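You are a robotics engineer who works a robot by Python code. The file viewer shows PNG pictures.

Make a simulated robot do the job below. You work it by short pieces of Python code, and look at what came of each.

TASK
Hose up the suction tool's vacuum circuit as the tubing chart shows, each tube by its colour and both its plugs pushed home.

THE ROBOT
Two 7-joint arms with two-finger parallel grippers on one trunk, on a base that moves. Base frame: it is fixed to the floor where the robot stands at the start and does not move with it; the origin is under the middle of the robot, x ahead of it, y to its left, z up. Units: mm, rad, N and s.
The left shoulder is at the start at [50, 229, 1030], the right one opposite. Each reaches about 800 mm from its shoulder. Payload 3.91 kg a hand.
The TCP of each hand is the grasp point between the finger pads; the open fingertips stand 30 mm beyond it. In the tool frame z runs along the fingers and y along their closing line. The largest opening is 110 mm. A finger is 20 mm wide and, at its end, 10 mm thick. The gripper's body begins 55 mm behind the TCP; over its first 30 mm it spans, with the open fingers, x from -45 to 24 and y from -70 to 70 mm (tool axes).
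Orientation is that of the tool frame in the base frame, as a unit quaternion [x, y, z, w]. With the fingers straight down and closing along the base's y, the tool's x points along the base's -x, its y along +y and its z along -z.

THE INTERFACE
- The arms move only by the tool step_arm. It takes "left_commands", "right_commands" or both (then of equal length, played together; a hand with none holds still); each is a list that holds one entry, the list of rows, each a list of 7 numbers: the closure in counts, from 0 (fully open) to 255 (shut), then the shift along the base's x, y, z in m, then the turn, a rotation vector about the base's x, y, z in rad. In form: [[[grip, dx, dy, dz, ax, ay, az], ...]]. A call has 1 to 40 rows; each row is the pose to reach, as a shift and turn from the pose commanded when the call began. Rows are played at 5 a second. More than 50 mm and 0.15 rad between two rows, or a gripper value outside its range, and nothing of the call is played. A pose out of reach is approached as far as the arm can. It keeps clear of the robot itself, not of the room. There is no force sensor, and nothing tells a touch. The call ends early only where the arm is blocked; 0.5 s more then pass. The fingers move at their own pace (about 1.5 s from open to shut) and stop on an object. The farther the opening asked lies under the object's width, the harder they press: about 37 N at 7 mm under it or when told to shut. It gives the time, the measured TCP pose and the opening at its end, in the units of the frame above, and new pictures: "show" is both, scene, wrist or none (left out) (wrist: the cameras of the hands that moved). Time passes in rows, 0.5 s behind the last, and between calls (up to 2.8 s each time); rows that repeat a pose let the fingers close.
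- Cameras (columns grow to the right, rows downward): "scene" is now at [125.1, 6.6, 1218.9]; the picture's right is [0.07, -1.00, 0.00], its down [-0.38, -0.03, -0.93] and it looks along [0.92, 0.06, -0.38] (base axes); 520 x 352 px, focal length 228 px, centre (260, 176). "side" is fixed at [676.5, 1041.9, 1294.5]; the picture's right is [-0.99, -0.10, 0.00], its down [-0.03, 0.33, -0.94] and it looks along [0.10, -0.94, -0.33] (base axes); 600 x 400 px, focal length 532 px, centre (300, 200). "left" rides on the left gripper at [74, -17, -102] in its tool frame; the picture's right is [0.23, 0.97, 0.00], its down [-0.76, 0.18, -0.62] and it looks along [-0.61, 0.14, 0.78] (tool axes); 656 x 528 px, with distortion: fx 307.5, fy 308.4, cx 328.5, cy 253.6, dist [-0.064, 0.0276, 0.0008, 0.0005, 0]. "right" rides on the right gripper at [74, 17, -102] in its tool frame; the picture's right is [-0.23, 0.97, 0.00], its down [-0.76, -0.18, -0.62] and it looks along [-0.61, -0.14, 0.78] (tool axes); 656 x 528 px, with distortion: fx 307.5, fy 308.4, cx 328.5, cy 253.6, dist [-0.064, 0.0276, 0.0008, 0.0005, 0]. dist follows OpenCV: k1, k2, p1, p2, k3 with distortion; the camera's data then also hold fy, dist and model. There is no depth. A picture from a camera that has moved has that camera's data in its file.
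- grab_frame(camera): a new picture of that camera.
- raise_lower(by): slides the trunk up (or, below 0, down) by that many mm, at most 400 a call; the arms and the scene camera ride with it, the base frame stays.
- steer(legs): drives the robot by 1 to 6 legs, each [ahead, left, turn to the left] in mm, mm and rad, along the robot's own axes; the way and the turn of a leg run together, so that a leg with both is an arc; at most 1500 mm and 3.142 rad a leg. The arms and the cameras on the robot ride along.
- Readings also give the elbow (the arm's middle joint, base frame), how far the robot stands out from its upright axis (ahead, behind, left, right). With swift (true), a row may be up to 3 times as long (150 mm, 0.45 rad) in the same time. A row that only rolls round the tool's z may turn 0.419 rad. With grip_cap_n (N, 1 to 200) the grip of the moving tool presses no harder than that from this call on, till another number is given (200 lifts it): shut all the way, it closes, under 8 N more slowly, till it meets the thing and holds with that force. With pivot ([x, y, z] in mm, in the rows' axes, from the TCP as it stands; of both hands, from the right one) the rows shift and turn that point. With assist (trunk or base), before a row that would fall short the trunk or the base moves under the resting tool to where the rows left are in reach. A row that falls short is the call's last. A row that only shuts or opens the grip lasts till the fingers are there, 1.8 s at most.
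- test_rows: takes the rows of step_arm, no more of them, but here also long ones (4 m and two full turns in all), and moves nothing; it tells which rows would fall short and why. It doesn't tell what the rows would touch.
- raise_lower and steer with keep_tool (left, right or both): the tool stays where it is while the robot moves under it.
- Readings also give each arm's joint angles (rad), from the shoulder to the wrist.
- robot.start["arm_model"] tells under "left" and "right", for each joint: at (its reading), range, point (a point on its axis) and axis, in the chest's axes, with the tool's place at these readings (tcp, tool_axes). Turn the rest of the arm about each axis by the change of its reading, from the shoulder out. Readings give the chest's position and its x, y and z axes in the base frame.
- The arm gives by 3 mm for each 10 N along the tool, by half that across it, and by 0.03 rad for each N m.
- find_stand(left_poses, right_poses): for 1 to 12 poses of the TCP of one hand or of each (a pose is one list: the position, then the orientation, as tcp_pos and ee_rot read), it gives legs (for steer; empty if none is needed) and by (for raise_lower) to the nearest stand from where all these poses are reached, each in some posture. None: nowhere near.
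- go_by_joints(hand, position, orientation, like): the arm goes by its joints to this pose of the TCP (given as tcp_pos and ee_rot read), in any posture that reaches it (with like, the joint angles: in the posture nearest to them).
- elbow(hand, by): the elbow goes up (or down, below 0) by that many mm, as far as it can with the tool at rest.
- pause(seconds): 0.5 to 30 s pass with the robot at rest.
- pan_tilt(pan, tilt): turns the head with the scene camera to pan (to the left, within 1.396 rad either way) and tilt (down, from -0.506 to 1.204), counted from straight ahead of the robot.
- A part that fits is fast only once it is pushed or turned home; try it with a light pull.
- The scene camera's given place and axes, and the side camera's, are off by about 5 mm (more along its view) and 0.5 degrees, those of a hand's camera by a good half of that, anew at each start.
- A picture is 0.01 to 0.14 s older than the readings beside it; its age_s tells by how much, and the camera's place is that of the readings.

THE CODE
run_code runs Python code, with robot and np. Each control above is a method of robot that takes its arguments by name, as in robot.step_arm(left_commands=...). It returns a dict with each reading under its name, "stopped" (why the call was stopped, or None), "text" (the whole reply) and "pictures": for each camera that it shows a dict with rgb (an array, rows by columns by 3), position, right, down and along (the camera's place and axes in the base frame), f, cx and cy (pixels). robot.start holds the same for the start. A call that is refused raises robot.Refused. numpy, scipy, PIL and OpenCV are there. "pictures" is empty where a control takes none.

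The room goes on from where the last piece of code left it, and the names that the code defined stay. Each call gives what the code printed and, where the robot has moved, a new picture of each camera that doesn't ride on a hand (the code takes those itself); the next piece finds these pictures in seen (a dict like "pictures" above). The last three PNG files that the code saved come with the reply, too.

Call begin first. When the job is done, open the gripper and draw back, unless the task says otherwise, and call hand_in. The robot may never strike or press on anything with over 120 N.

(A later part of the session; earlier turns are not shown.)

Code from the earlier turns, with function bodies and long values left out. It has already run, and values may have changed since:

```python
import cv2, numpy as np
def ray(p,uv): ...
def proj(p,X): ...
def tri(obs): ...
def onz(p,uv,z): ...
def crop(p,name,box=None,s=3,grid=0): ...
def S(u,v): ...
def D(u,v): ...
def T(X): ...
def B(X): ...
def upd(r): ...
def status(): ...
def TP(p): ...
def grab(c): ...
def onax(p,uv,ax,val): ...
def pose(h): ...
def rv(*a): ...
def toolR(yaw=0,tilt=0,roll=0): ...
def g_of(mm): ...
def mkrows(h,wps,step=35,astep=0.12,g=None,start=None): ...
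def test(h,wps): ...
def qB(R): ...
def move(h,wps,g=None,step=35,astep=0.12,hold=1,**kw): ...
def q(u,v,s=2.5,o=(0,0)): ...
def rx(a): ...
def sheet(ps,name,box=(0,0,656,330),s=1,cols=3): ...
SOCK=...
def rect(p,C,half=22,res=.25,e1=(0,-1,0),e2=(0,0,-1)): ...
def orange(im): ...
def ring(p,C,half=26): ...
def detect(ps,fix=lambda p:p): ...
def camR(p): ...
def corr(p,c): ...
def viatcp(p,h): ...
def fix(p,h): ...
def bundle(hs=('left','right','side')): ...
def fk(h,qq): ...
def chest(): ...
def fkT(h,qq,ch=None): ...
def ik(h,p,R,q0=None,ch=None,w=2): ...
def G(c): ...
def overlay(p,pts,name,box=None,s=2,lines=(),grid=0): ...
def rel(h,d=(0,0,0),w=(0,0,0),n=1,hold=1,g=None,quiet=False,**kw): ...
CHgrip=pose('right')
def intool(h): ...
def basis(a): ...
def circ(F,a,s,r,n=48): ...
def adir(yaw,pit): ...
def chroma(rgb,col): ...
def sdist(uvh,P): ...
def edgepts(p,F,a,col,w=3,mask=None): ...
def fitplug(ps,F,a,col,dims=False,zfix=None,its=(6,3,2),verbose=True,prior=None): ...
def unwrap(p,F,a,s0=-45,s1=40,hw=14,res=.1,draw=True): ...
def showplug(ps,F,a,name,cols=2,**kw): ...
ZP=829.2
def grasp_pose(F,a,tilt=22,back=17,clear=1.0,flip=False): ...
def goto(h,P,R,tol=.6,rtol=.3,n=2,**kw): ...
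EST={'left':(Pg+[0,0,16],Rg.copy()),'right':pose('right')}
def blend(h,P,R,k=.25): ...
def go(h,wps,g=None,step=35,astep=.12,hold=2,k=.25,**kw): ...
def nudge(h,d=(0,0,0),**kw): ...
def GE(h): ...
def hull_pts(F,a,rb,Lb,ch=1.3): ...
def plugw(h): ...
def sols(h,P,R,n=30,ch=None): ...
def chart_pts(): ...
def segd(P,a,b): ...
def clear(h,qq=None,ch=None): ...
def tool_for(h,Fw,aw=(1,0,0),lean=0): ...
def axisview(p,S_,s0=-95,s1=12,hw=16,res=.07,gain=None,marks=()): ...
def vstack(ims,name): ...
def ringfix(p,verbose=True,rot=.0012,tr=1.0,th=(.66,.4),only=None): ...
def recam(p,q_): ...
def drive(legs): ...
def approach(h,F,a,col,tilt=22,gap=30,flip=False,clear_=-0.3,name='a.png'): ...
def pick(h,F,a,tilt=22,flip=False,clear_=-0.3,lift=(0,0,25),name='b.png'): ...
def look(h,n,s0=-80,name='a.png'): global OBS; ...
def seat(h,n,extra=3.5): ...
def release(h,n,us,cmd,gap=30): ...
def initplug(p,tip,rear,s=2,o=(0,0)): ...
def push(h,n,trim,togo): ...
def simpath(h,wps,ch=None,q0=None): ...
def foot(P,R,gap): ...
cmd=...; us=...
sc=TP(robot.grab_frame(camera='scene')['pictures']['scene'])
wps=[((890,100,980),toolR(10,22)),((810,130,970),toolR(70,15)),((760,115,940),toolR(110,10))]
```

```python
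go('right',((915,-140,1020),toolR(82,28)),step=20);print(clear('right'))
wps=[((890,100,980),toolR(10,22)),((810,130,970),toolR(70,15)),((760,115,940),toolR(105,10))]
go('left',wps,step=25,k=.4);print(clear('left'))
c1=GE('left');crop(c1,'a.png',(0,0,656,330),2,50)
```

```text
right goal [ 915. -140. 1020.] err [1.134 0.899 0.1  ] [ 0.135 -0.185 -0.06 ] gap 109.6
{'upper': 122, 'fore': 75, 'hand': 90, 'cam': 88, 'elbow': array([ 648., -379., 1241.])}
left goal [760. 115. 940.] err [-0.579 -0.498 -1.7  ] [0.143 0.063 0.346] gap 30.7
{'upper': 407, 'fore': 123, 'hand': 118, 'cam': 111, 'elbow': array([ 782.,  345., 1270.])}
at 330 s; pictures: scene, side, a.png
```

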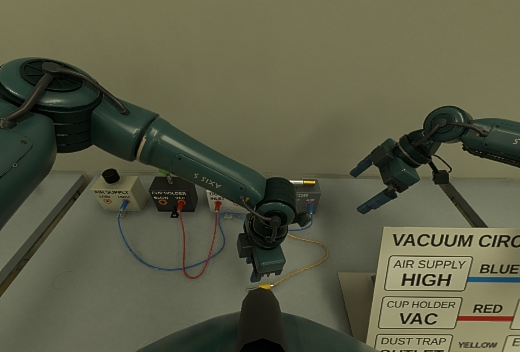

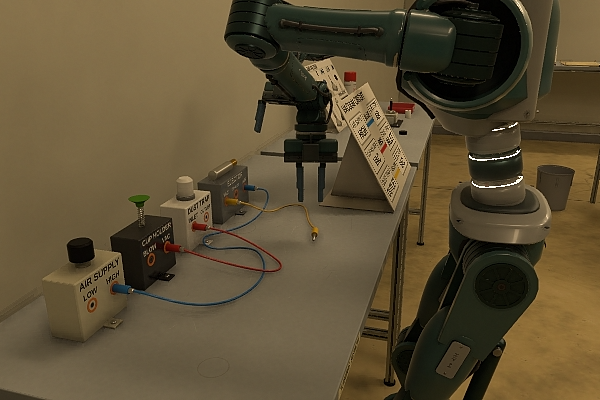

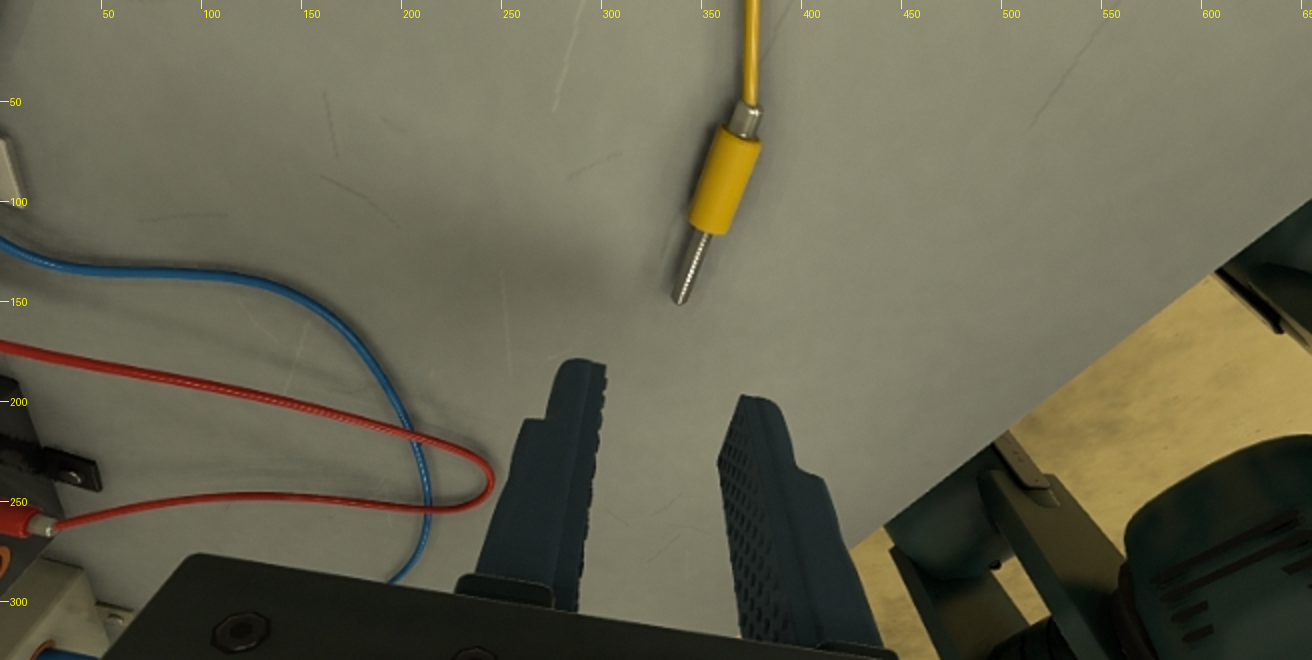

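```python
F1,a1=fitplug([c1],*initplug(c1,(679,303),(750,105)),'yellow',zfix=ZP);a1[2]=0;a1/=np.linalg.norm(a1)
simpath('left',[grasp_pose(F1,a1)])
F,a=approach('left',F1,a1,'yellow');print(clear('left'))
d=F-F1;print('diff along/across',d@a1,np.cross(a1,d)[2])
if np.linalg.norm(d)<5:
    F2=F-a1*(d@a1)*.7;F2[2]=ZP
    pick('left',F2,(a+a1)/np.linalg.norm(a+a1),lift=(0,10,40))
status()
```

```text
len 64.47869897120563
F [752.897 106.104 828.961] yaw,pitch [101.156  -0.901] dims [ 6.645 28.   ] n [130] mad 0.11
[758.  82. 855.] 0.0 [ 1.47 -0.2  -2.18  1.42 -1.48  1.35  0.23] {'upper': 305, 'fore': 54, 'hand': 49, 'cam': 105, 'elbow': array([ 771.,  260., 1200.])}
left goal [757.73   81.594 875.662] err [-1.552 -0.632 -1.162] [-0.09   0.127 -0.429] gap 30.7
F [752.702 104.821 829.064] yaw,pitch [101.196  -0.511] dims [ 6.645 28.001] n [123] mad 0.17
{'upper': 313, 'fore': 50, 'hand': 45, 'cam': 95, 'elbow': array([ 773.,  264., 1215.])}
diff along/across -1.220468742228396 0.4391079418046999
left goal [757.379  81.151 853.662] err [0.274 0.608 0.538] [-0.165  0.098  0.044] gap 30.7
left goal [757.447  81.303 853.796] err [0.304 0.475 0.604] [-0.124  0.074  0.033] gap 12.2
left goal [757.523  91.422 893.947] err [0.452 0.181 0.053] [-0.093  0.055  0.025] gap 12.2
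(array([-13.843,   0.   ,  32.104]), array([-0.927,  0.   ,  0.374]))
t 335.6 base(table) [421.361 108.313] 0.007 chest z 1237.3 out [560.0, 295.0, 295.0, 554.0]
left tcp [757.976  91.603 894.   ] gap 12.2 elbow [ 777.577  285.841 1218.4  ] q [1.536, -0.119, -2.084, 1.543, -1.48, 1.428, 0.26]
right tcp [ 915.995 -139.433 1020.1  ] gap 109.6 elbow [ 646.094 -380.318 1240.8  ] q [1.602, 1.056, -1.766, 1.656, -1.173, 1.086, 2.187]
at 336 s; pictures: scene, side, a.png, b.png
```

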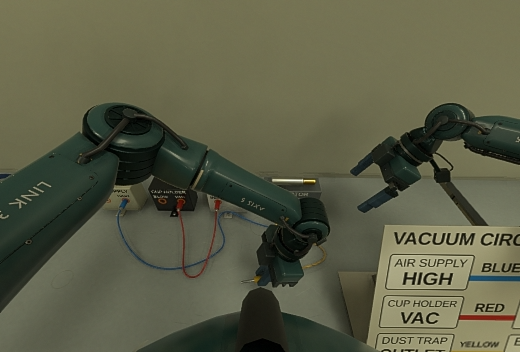

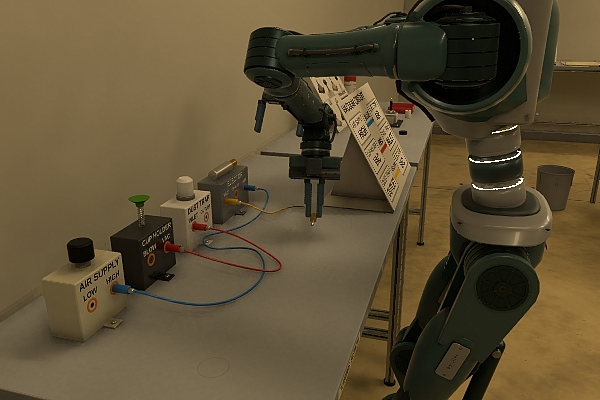

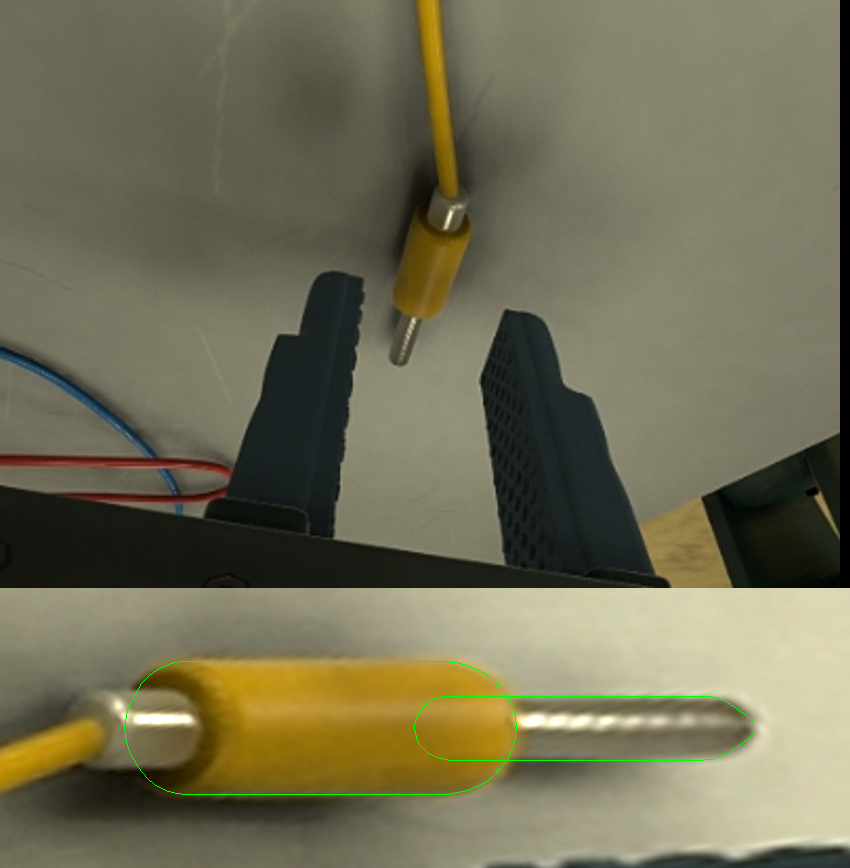

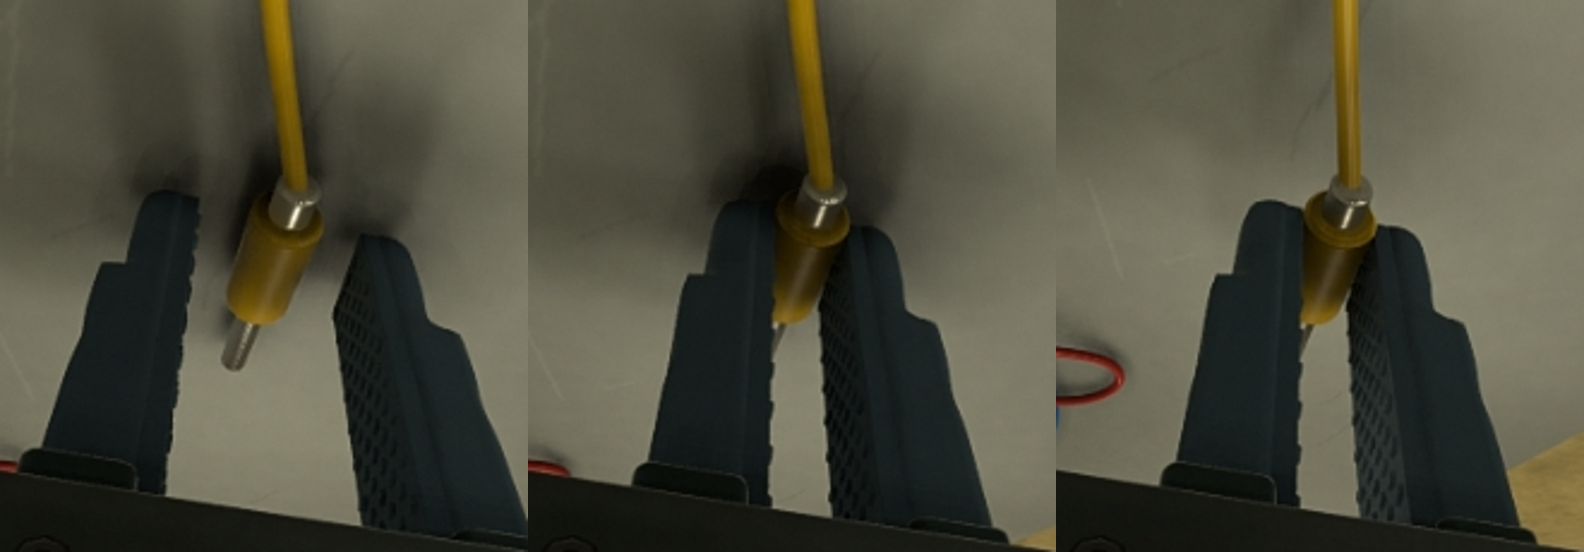

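```python
wps=[((740,200,905),toolR(110,22)),((700,315,905),toolR(120,22))]
test('left',wps)
go('left',wps,step=15,astep=.08)
crop(G('side'),'a.png',(130,150,400,340),4)
```

```text
every row is in reach
left goal [700. 315. 905.] err [ 1.827  0.904 -0.5  ] [ 0.436 -0.237  0.035] gap 12.1
at 340 s; pictures: scene, side, a.png
```

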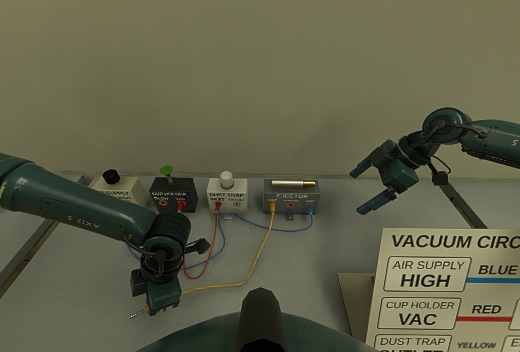

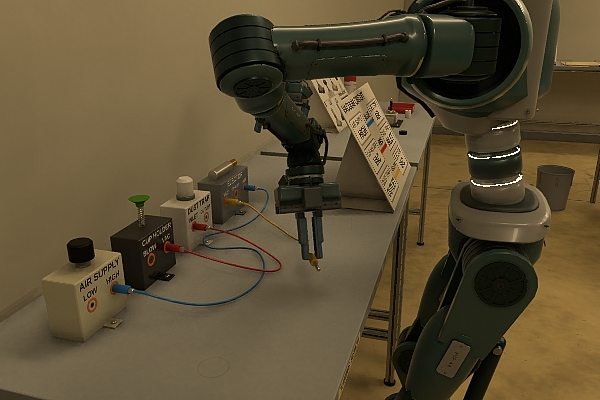

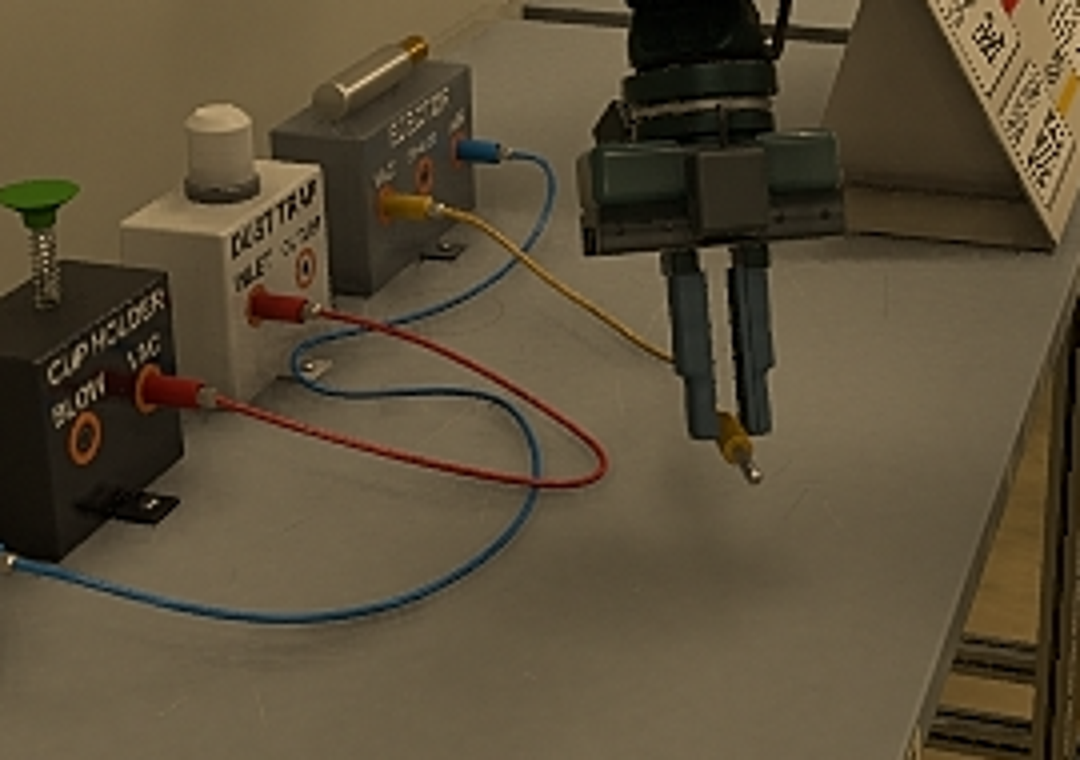

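```python
P,R=tool_for('left',SOCK['OUTLET']-[50,0,0]);P=P+[0,-.8,1.8]
go('left',[((760,375,915),toolR(105,22)),((820,395,920),toolR(85,22))],step=15,astep=.08)
sa=G('scene')
go('left',[((870,300,930),toolR(50,22)),((895,200,925),toolR(10,22)),(P+[0,0,15],R),(P,R)],step=15,astep=.1)
sb=G('scene')
go('right',[((905,-50,1010),toolR(82,28)),((895,5,975),toolR(80,30))],step=20);print(clear('right'))
OBS,_=ringfix(GE('right'),tr=1.5,only=['OUTLET','EXH','BLOW'])
own=look('left','OUTLET',-90,'a.png')
sheet([sa,sb],'b.png',(130,170,350,310),3.5,2)
```

```text
left goal [820. 395. 920.] err [0.024 0.283 0.3  ] [-0.19   0.159  0.241] gap 12.1
left goal [903.472 175.268 896.717] err [ 1.728 -0.055  0.383] [-0.102  0.17   0.018] gap 12.2
right goal [895.   5. 975.] err [-1.084  0.724 -0.5  ] [0.009 0.213 0.079] gap 109.6
{'upper': 84, 'fore': 50, 'hand': 66, 'cam': 77, 'elbow': array([ 712., -322., 1229.])}
rings ['OUTLET', 'EXH'] cam shift [-0.741  0.368  0.16 ] rot [-0.031  0.004  0.053] rms 0.06
at 349 s; pictures: scene, side, a.png, b.png
```

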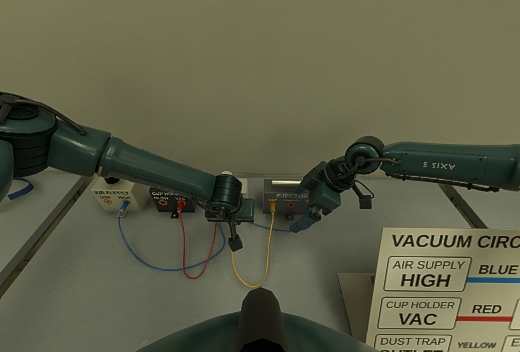

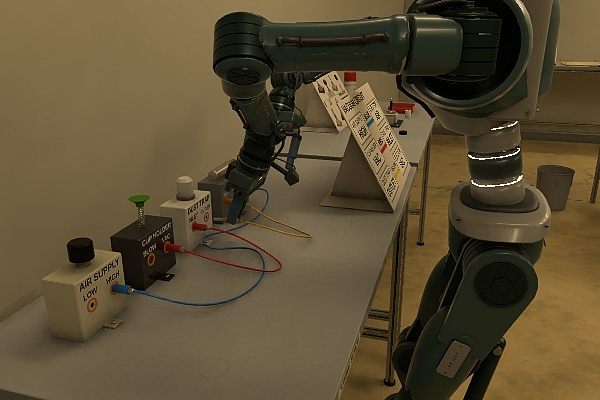

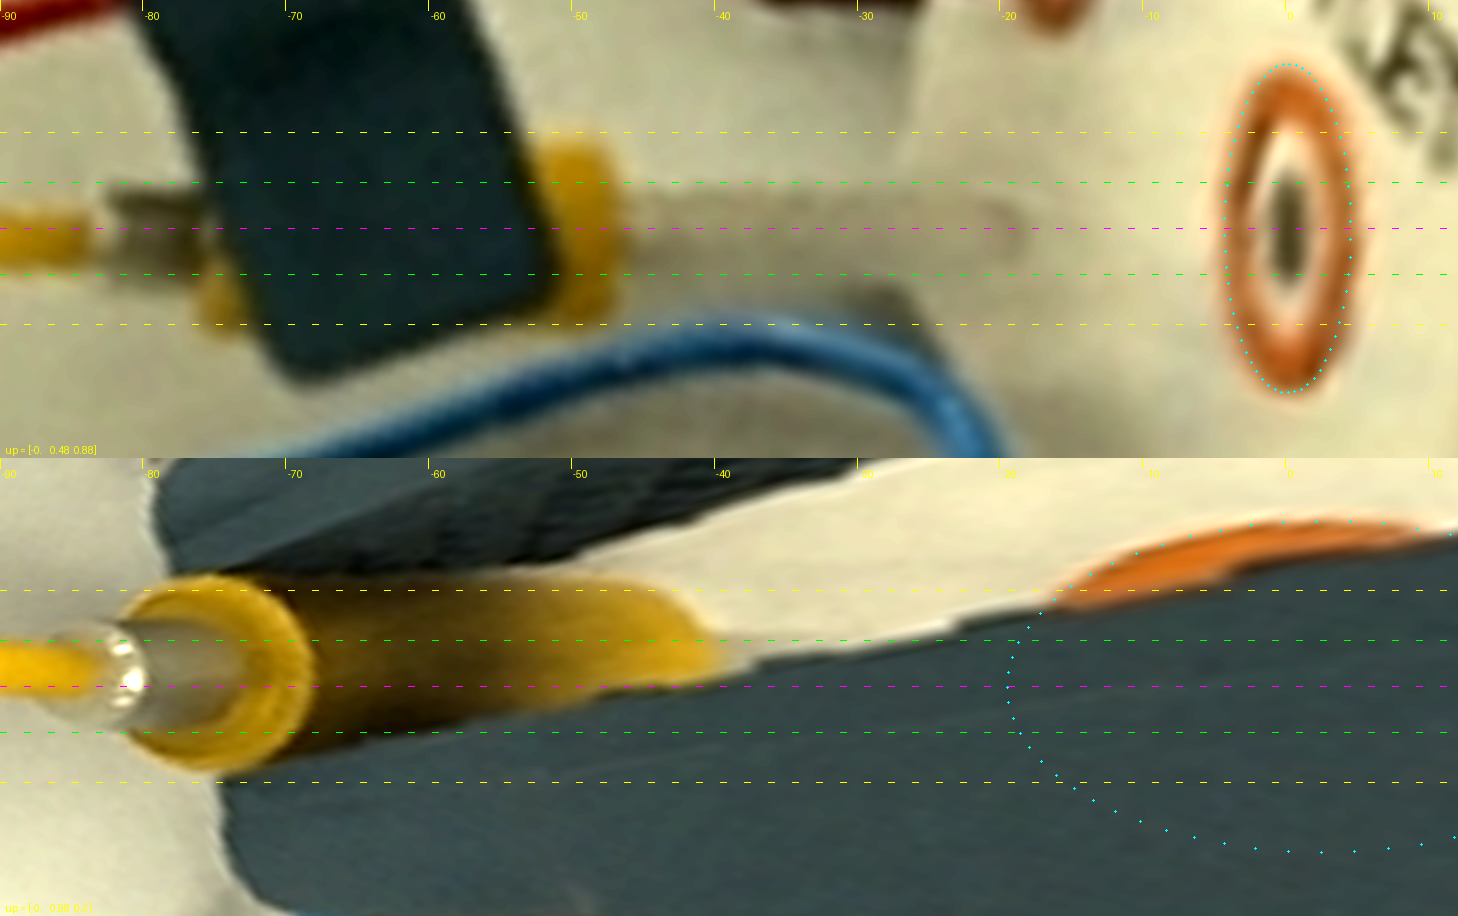

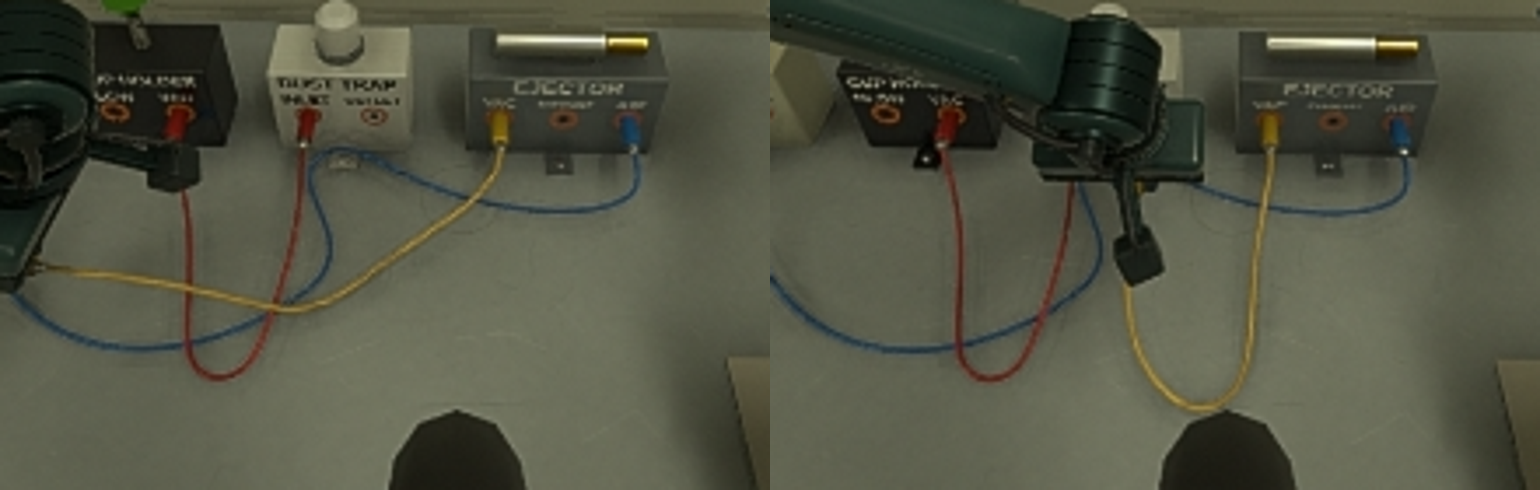

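```python
nudge('left',(14.5,-.9,1.4),step=4,k=0)
own=look('left','OUTLET',-75)
```

```text
left goal [918.404 174.354 898.213] err [-0.345 -0.303 -0.413] [-0.079  0.149  0.024] gap 12.2
at 350 s; pictures: scene, side, a.png
```

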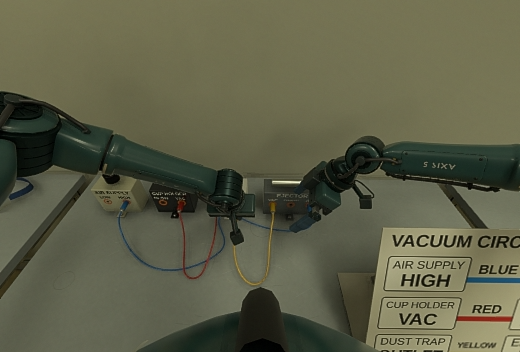

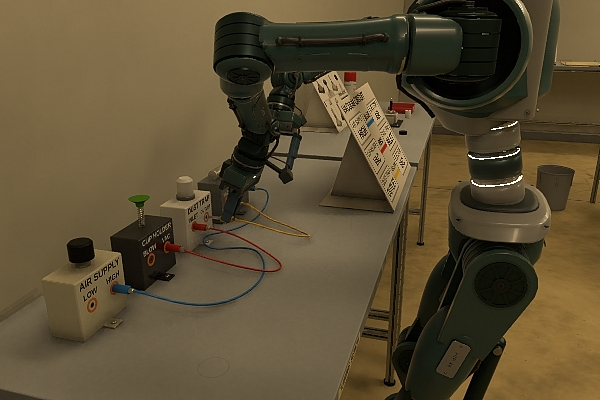

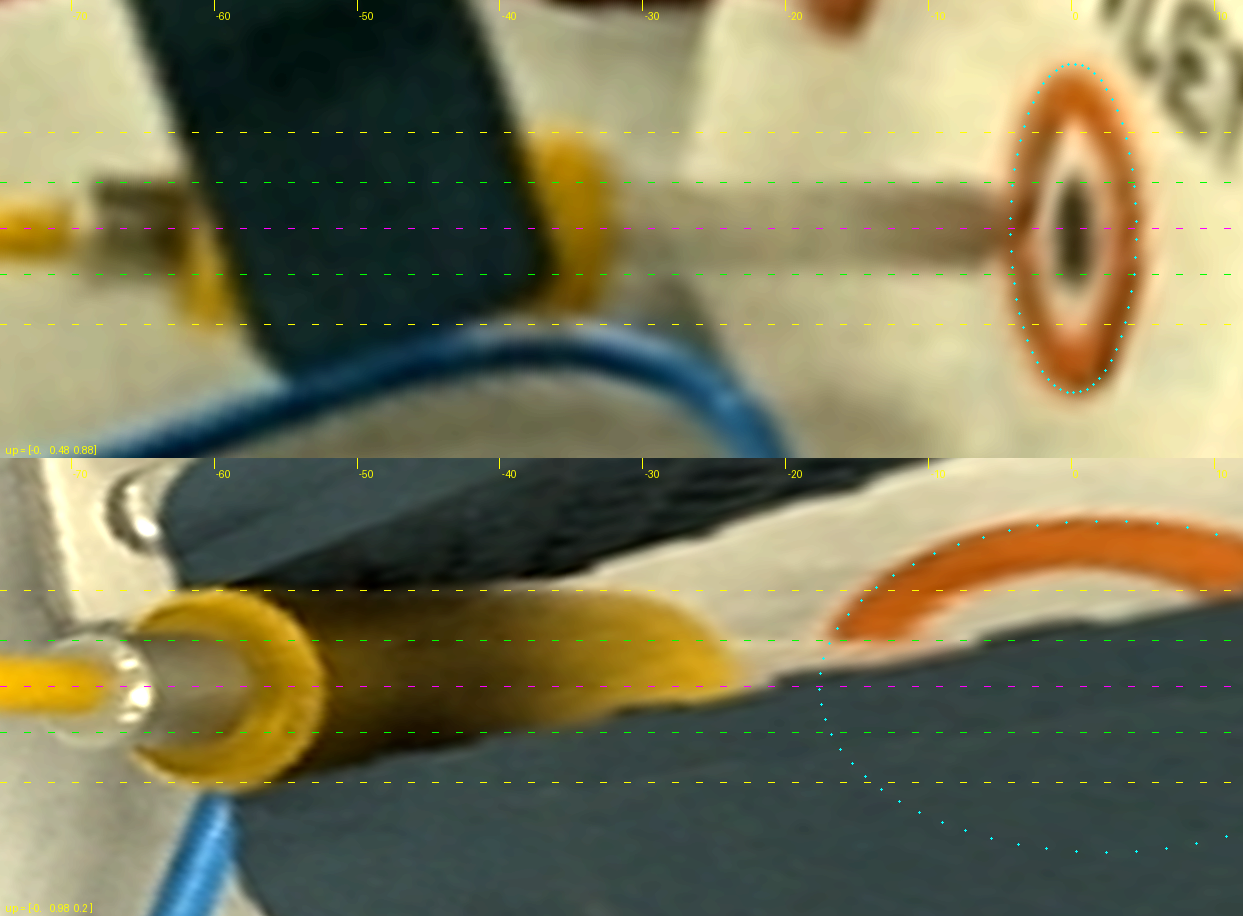

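```python
if push('left','OUTLET',(.1,-.1),34.3):
    us,cmd=seat('left','OUTLET',2.5)
```

```text
left goal [919.404 174.454 898.113] err [-0.846  1.223  0.987] [-0.1    0.147  0.136] gap 12.2
left goal [937.704 174.454 898.113] err [-1.384 -0.002 -0.413] [0.091 0.505 0.174] gap 12.2
lag 1.384069804710407
left goal [956.204 174.454 898.113] err [-5.193  0.417 -0.013] [0.102 0.393 0.176] gap 12.2
left goal [958.704 174.454 898.113] err [-5.32   0.268  0.187] [0.236 0.406 0.085] gap 12.2
no rings
left goal [959.904 174.454 898.113] err [-6.422  0.287  0.187] [0.113 0.507 0.062] gap 12.2
stop at 953.3832409157978 953.4813938177587 cmd 959.9036832525902
at 358 s; pictures: scene, side, a.png
```

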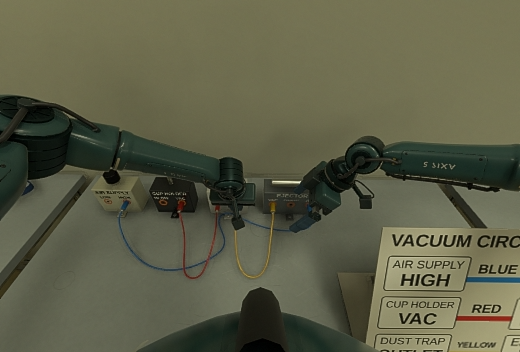

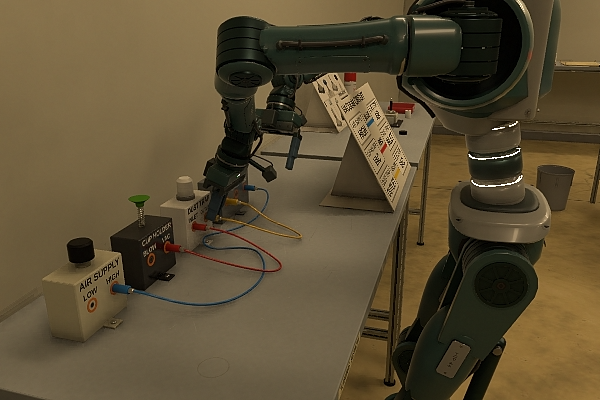

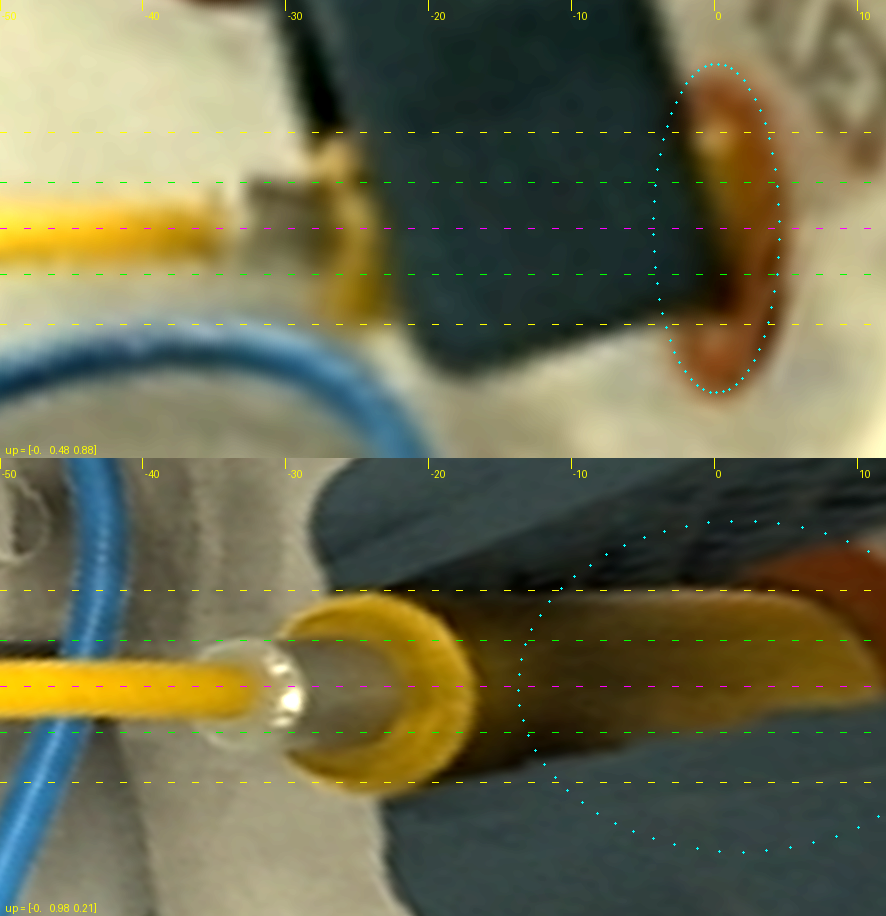

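```python
release('left','OUTLET',us,cmd)
go('right',[((910,-60,1060),toolR(82,25)),((900,-150,1200),toolR(82,15))],step=30)
go('left',[((890,170,990),toolR(0,22)),((830,90,1030),toolR(0,0))],step=25,g=0)
t1=G('left');t1,_=ringfix(t1)
sd=G('side')
crop(t1,'a.png',(0,0,656,330),2,50);crop(sd,'c.png',(160,160,360,290),6,20)
```

```text
left goal [951.432 174.454 898.113] err [ 1.618  0.407 -0.313] [-0.033 -0.32   0.022] gap 12.2
pull test: tcp 953.0505195473501 stop 953.4323173667783
left goal [958.904 174.454 898.113] err [-5.54   0.366  0.187] [ 0.156  0.285 -0.046] gap 12.2
left goal [954.032 174.454 898.113] err [-0.766  0.347 -0.013] [0.035 0.139 0.035] gap 12.2
left goal [954.032 174.454 898.113] err [-0.379 -0.597  0.187] [0.046 0.026 0.038] gap 30.3
left goal [942.741 174.309 925.992] err [-1.191 -1.079  0.708] [0.024 0.132 0.026] gap 30.3
right goal [ 900. -150. 1200.] err [-1.055 -2.843  4.1  ] [ 0.085 -0.013 -0.191] gap 109.6
  (estimate reset) [-1.055 -2.843  4.1  ] [ 0.085 -0.013 -0.191]
left goal [ 830.   90. 1030.] err [-1.223  2.158  1.2  ] [ 0.114  0.011 -0.221] gap 109.6
rings ['LOW', 'BLOW', 'OUTLET', 'eVAC', 'EXH'] cam shift [ 0.033 -0.122 -0.162] rot [0.024 0.002 0.031] rms 0.07
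at 369 s; pictures: scene, side, b.png, a.png, c.png
```

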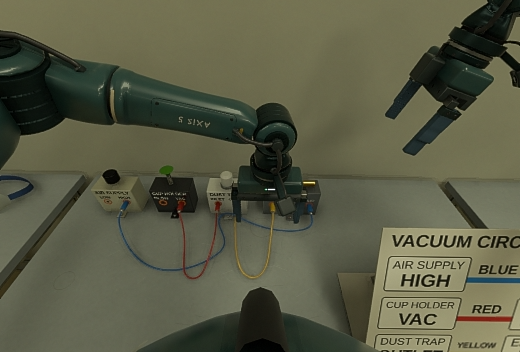

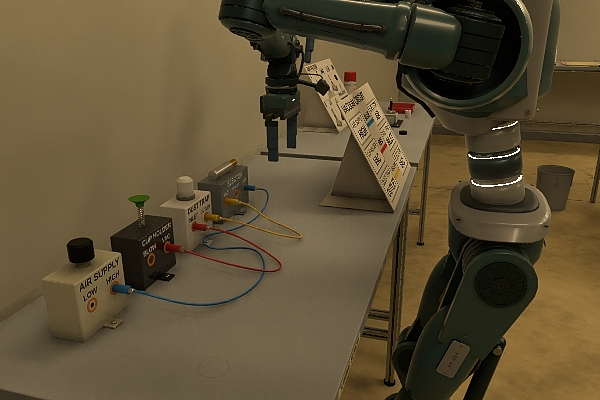

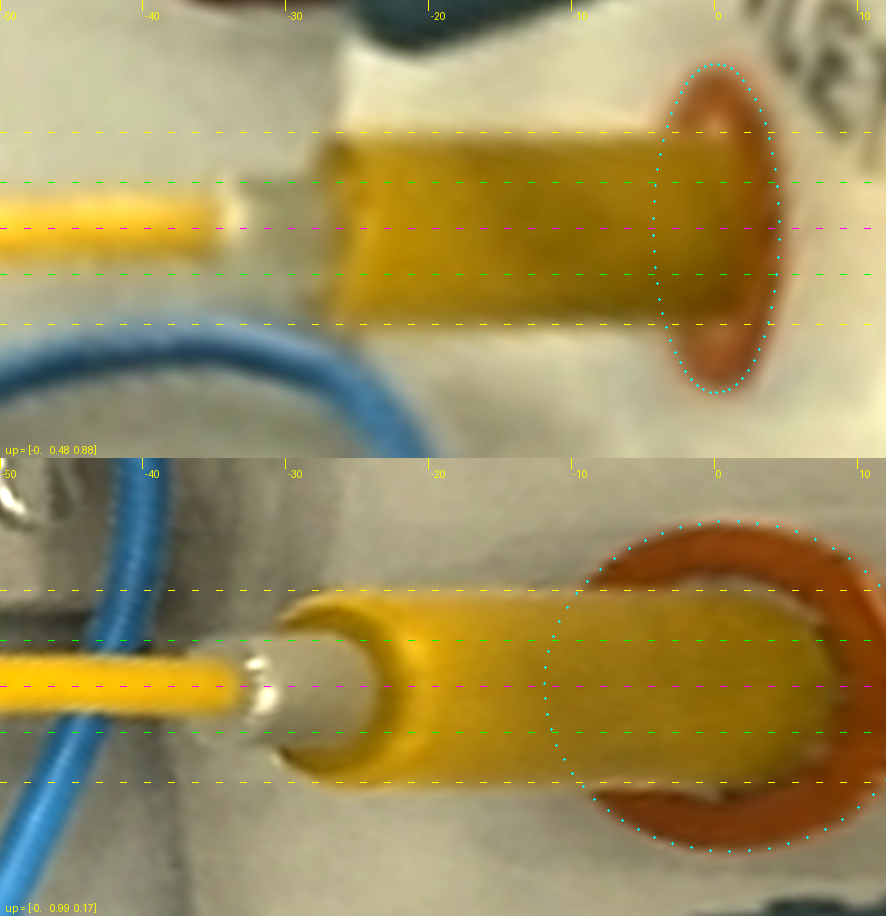

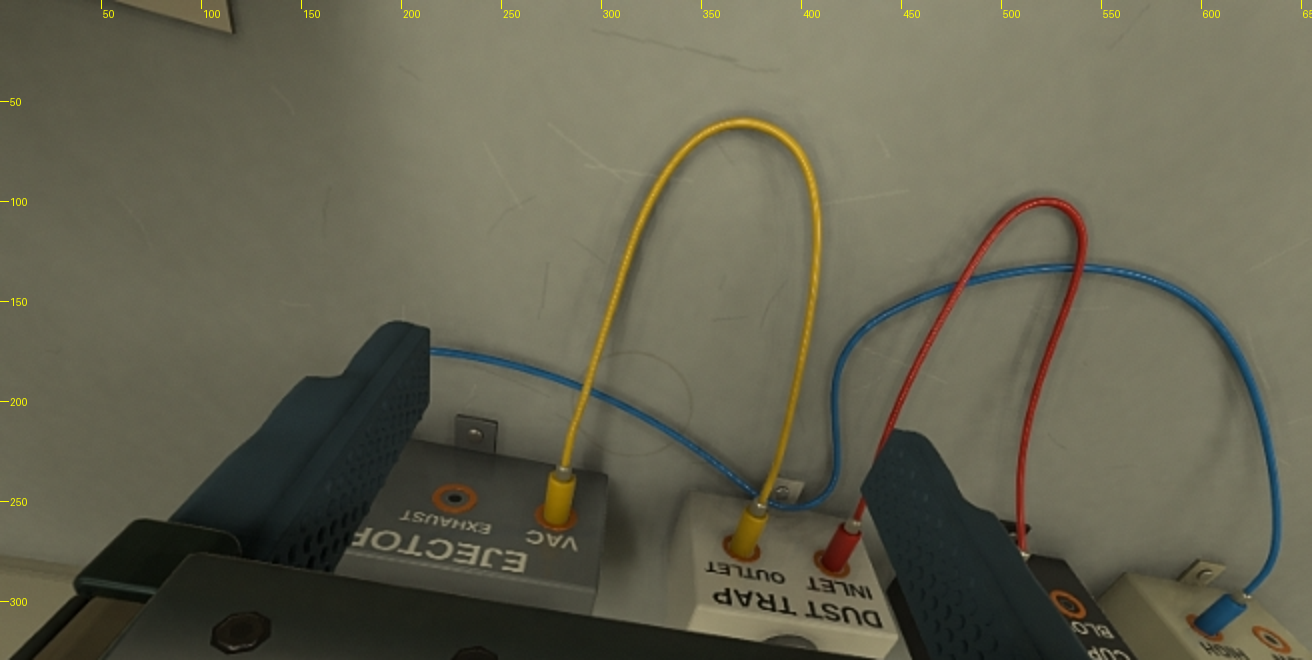

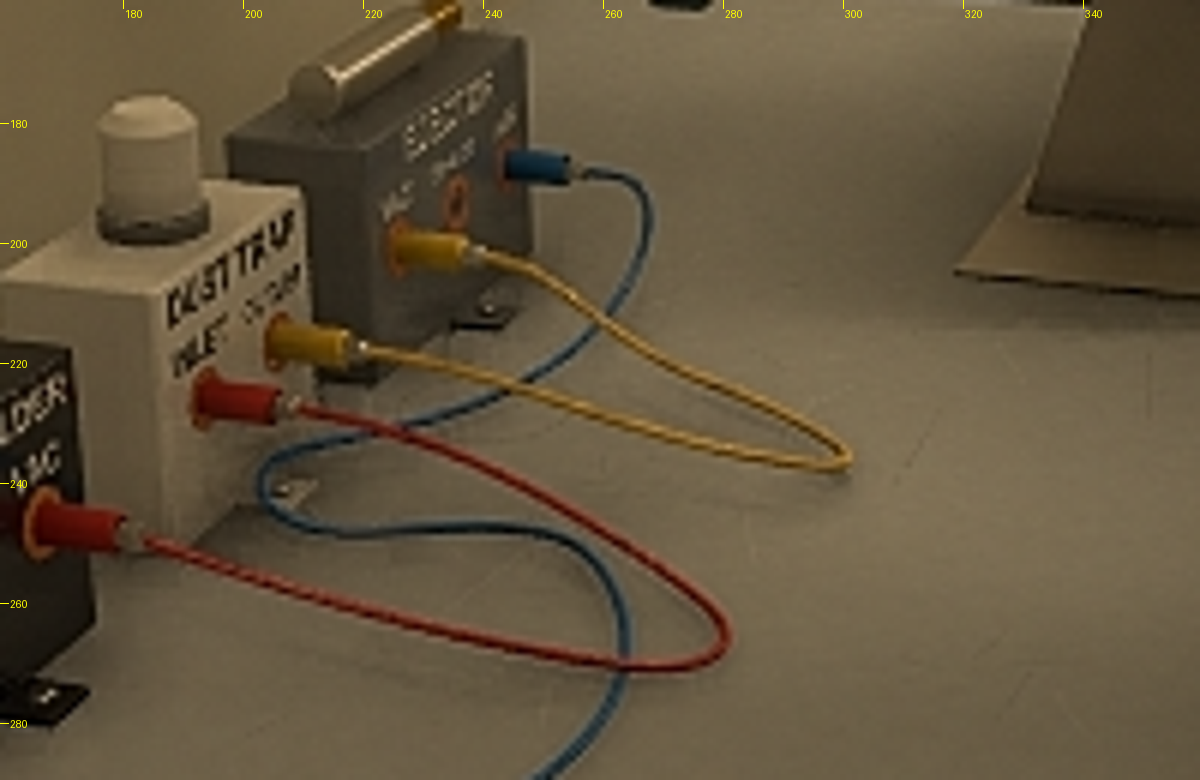

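```python
def curve3d(pa,ptsa,pb,ptsb):
    ptsb=np.array(ptsb,float);t=np.linspace(0,len(ptsb)-1,400);cb=np.c_[np.interp(t,range(len(ptsb)),ptsb[:,0]),np.interp(t,range(len(ptsb)),ptsb[:,1])]
    for uv in ptsa:
        o,d=ray(pa,uv);X=o+np.outer((np.linspace(818,880,250)-o[2])/d[2],d);u=proj(pb,X)
        D_=np.linalg.norm(u[:,None]-cb[None],axis=2).min(1);print(X[D_.argmin()].round(1),round(D_.min(),2))
ys=[q(*p,6,(160,160)) for p in[(485,256),(530,270),(570,297),(610,326),(660,360),(720,388),(780,413),(825,438),(848,460)]]
curve3d(t1,[q(*p,2) for p in[(567,460),(580,410),(598,350),(617,290),(640,225),(665,175),(700,135),(740,122)]],sd,ys)
print([onz(t1,q(*p,2),824).round() for p in[(435,352),(500,363),(590,390)]])
print('chart corner now',onz(t1,q(233,33,2),824))
pr=G('right');crop(pr,'a.png',(0,0,656,330),2,50);status()
```

```text
[940.8  70.2 869.5] 0.05
[914.8  72.3 862.1] 0.03
[888.   75.6 847.9] 0.03
[861.   79.3 835.9] 0.08
[831.3  84.1 828.2] 0.03
[808.7  90.6 823.7] 0.05
[790.1 102.1 820. ] 0.03
[780.9 117.4 823. ] 0.06
[array([919.,  -9., 824.]), array([918.,  25., 824.]), array([924.,  76., 824.])]
chart corner now [796.179 -91.587 824.   ]
t 368.8 base(table) [421.361 108.313] 0.007 chest z 1245.8 out [544.0, 295.0, 323.0, 540.0]
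left tcp [ 828.777   92.158 1031.2  ] gap 109.6 elbow [ 775.239  373.105 1301.2  ] q [1.772, 0.18, -1.871, 1.698, -1.401, 1.29, -1.688]
right tcp [ 898.85  -152.352 1203.7  ] gap 109.6 elbow [ 652.201 -366.699 1318.2  ] q [1.979, 0.984, -1.681, 1.635, -1.15, 1.588, 2.407]
at 369 s; pictures: a.png
```

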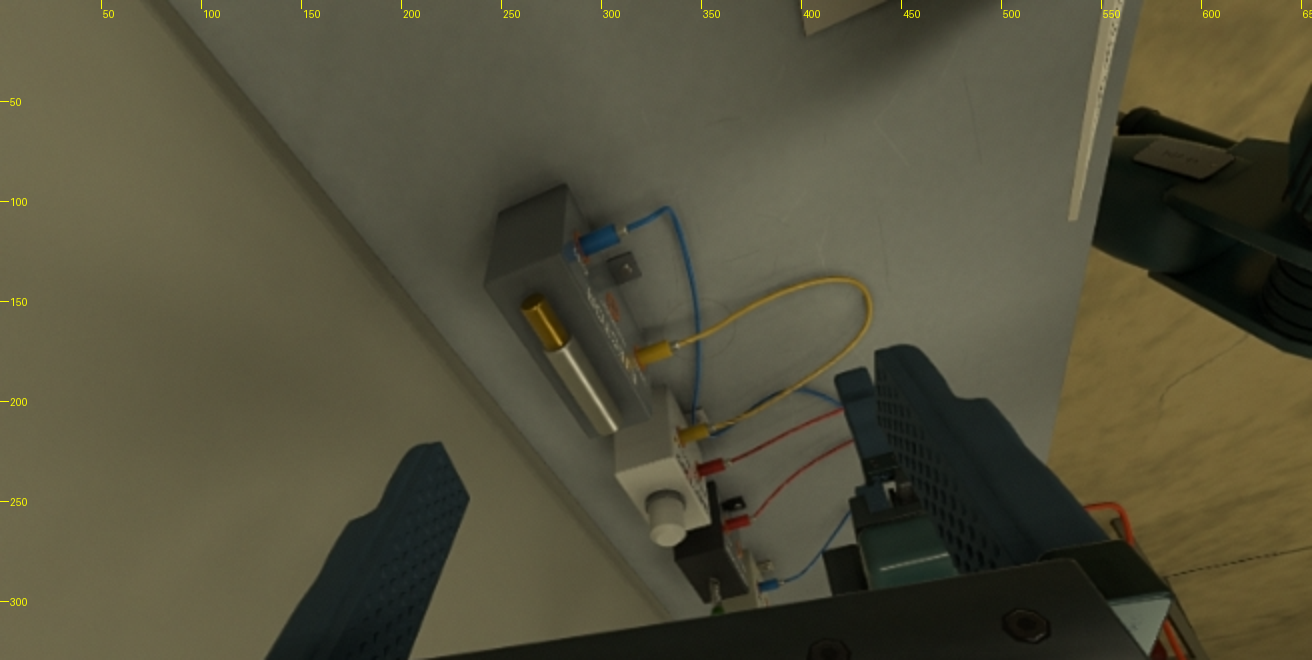

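```python
go('left',[((820,250,1060),toolR(-10,10)),((780,400,1060),toolR(-35,20))],step=30)
Rk=toolR(0,-30,-90);Pk=np.array([752,-305,1076.6]);dn=Rk[:,2]
Rf=rv(0,0,np.radians(6.7))@Rk;Pf=CHgrip[0]+[-10,-25,0];print(CHgrip[0],Pf)
wps=[((840,-260,1220),toolR(88,0)),(Pk-dn*80,Rk),(Pk,Rk),(Pk+[60,80,20],Rf),(Pf+[-10,-70,20],Rf),(Pf,Rf),(Pf-Rf[:,2]*70,Rf)]
simpath('right',wps);test('right',wps)
```

```text
left goal [ 780.  400. 1060.] err [ 0.068 -2.011 -0.2  ] [-0.377 -0.179 -0.16 ] gap 109.6
[ 875.203  -79.123 1076.6  ] [ 865.203 -104.123 1076.6  ]
[ 840 -260 1220] 0.0 [ 2.1   1.19 -1.7   1.74 -1.31  1.89  2.2 ] {'upper': 211, 'fore': 214, 'hand': 147, 'cam': 218, 'elbow': array([ 594., -401., 1311.])}
[ 792. -305. 1146.] 0.0 [ 2.25  1.12 -2.28  1.59 -1.1   1.98  1.97] {'upper': 223, 'fore': 178, 'hand': 65, 'cam': 147, 'elbow': array([ 600., -394., 1329.])}
[ 752. -305. 1077.] 0.0 [ 2.2   1.27 -2.34  1.78 -1.21  1.85  2.02] {'upper': 214, 'fore': 116, 'hand': -14, 'cam': 68, 'elbow': array([ 572., -412., 1298.])}
[ 812. -225. 1097.] 0.0 [ 2.08  0.94 -2.24  1.66 -1.05  1.78  2.04] {'upper': 200, 'fore': 154, 'hand': 41, 'cam': 120, 'elbow': array([ 654., -361., 1332.])}
[ 855. -174. 1097.] 0.0 [ 2.    0.73 -2.18  1.49 -0.98  1.76  2.06] {'upper': 186, 'fore': 168, 'hand': 77, 'cam': 152, 'elbow': array([ 701., -315., 1335.])}
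[ 865. -104. 1077.] 0.0 [ 1.92  0.57 -2.14  1.44 -0.92  1.69  2.16] {'upper': 172, 'fore': 163, 'hand': 79, 'cam': 148, 'elbow': array([ 734., -272., 1328.])}
[ 900. -100. 1137.] 0.0 [ 1.97  0.47 -2.1   1.22 -0.87  1.85  2.09] {'upper': 183, 'fore': 199, 'hand': 136, 'cam': 212, 'elbow': array([ 742., -246., 1346.])}
every row is in reach
at 372 s; pictures: scene, side
```

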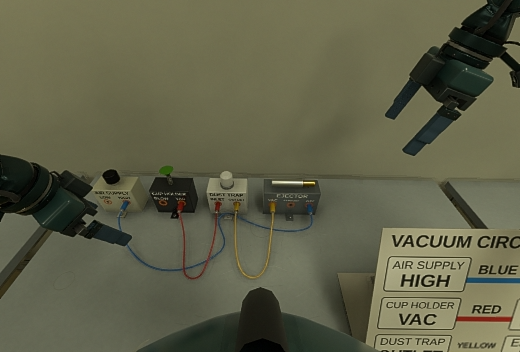

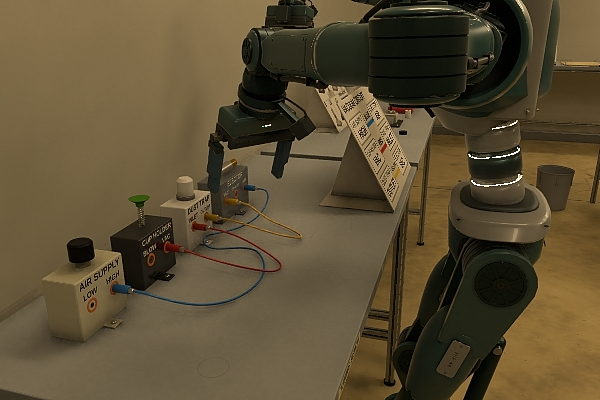

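```python
go('right',wps[:2],step=25,g=g_of(50),k=.4)
go('right',(Pk-dn*45,Rk),step=15,k=.4)
pr=GE('right')
def edgeline(c): return np.linspace(c+[0,-40,0],c+[0,100,0],20)
overlay(pr,[Pk-dn*5],'a.png',(150,0,500,330),lines=[edgeline(Pk-dn*5)],s=3,grid=20)
```

```text
right goal [ 792.    -305.    1145.882] err [-0.452  3.26  -4.882] [ 0.142  0.081 -0.02 ] gap 49.9
  (estimate reset) [-0.452  3.26  -4.882] [ 0.142  0.081 -0.02 ]
right goal [ 774.5   -305.    1115.571] err [ 1.005 -0.682  2.529] [ 0.037  0.128 -0.068] gap 49.9
at 376 s; pictures: scene, side, a.png
```

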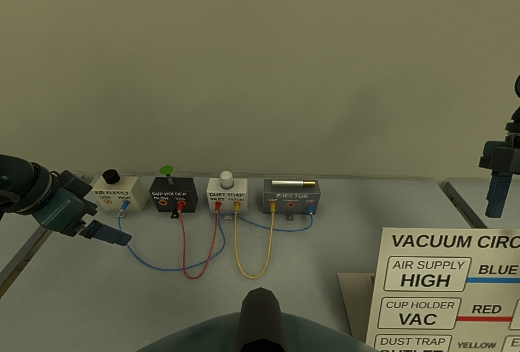

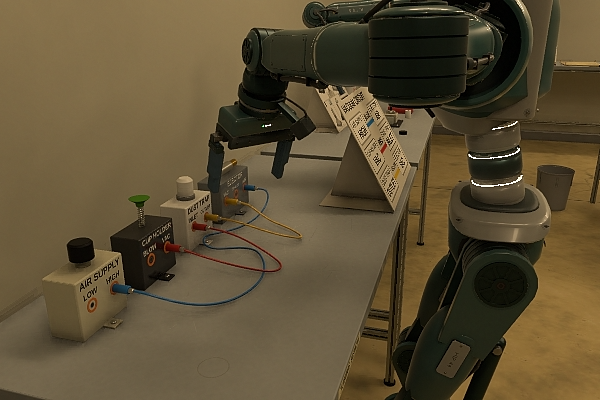

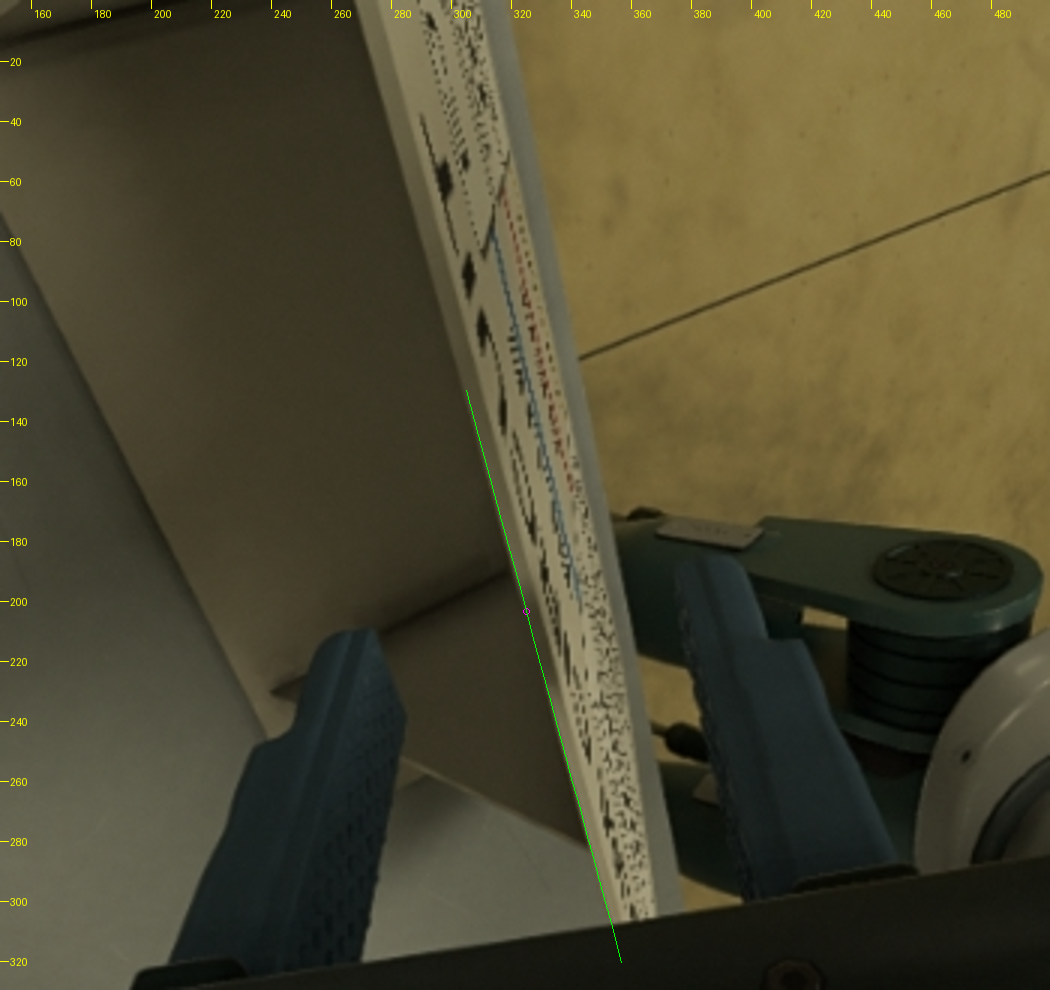

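```python
go('right',(Pk+Rk[:,1]*.5,Rk),step=12,g=g_of(30),k=.4)
nudge('right',g=255,hold=3,k=.5)
Pk2,Rk2=EST['right'];B0=grab('right')
nudge('right',(0,0,18),step=5)
B1=grab('right');sheet([B0,B1],'a.png',(0,0,500,330),1.6,2)
crop(G('side'),'b.png',(250,70,450,260),4)
```

```text
right goal [ 751.567 -305.    1076.85 ] err [ 1.05  -0.864  1.05 ] [0.056 0.151 0.002] gap 29.8
right goal [ 751.987 -305.346 1077.27 ] err [ 0.63  -0.518  0.83 ] [0.034 0.091 0.001] gap 2.8
right goal [ 752.302 -305.605 1095.685] err [ 0.214 -0.788  0.615] [-0.019 -0.393  0.026] gap 2.8
at 380 s; pictures: scene, side, a.png, b.png
```

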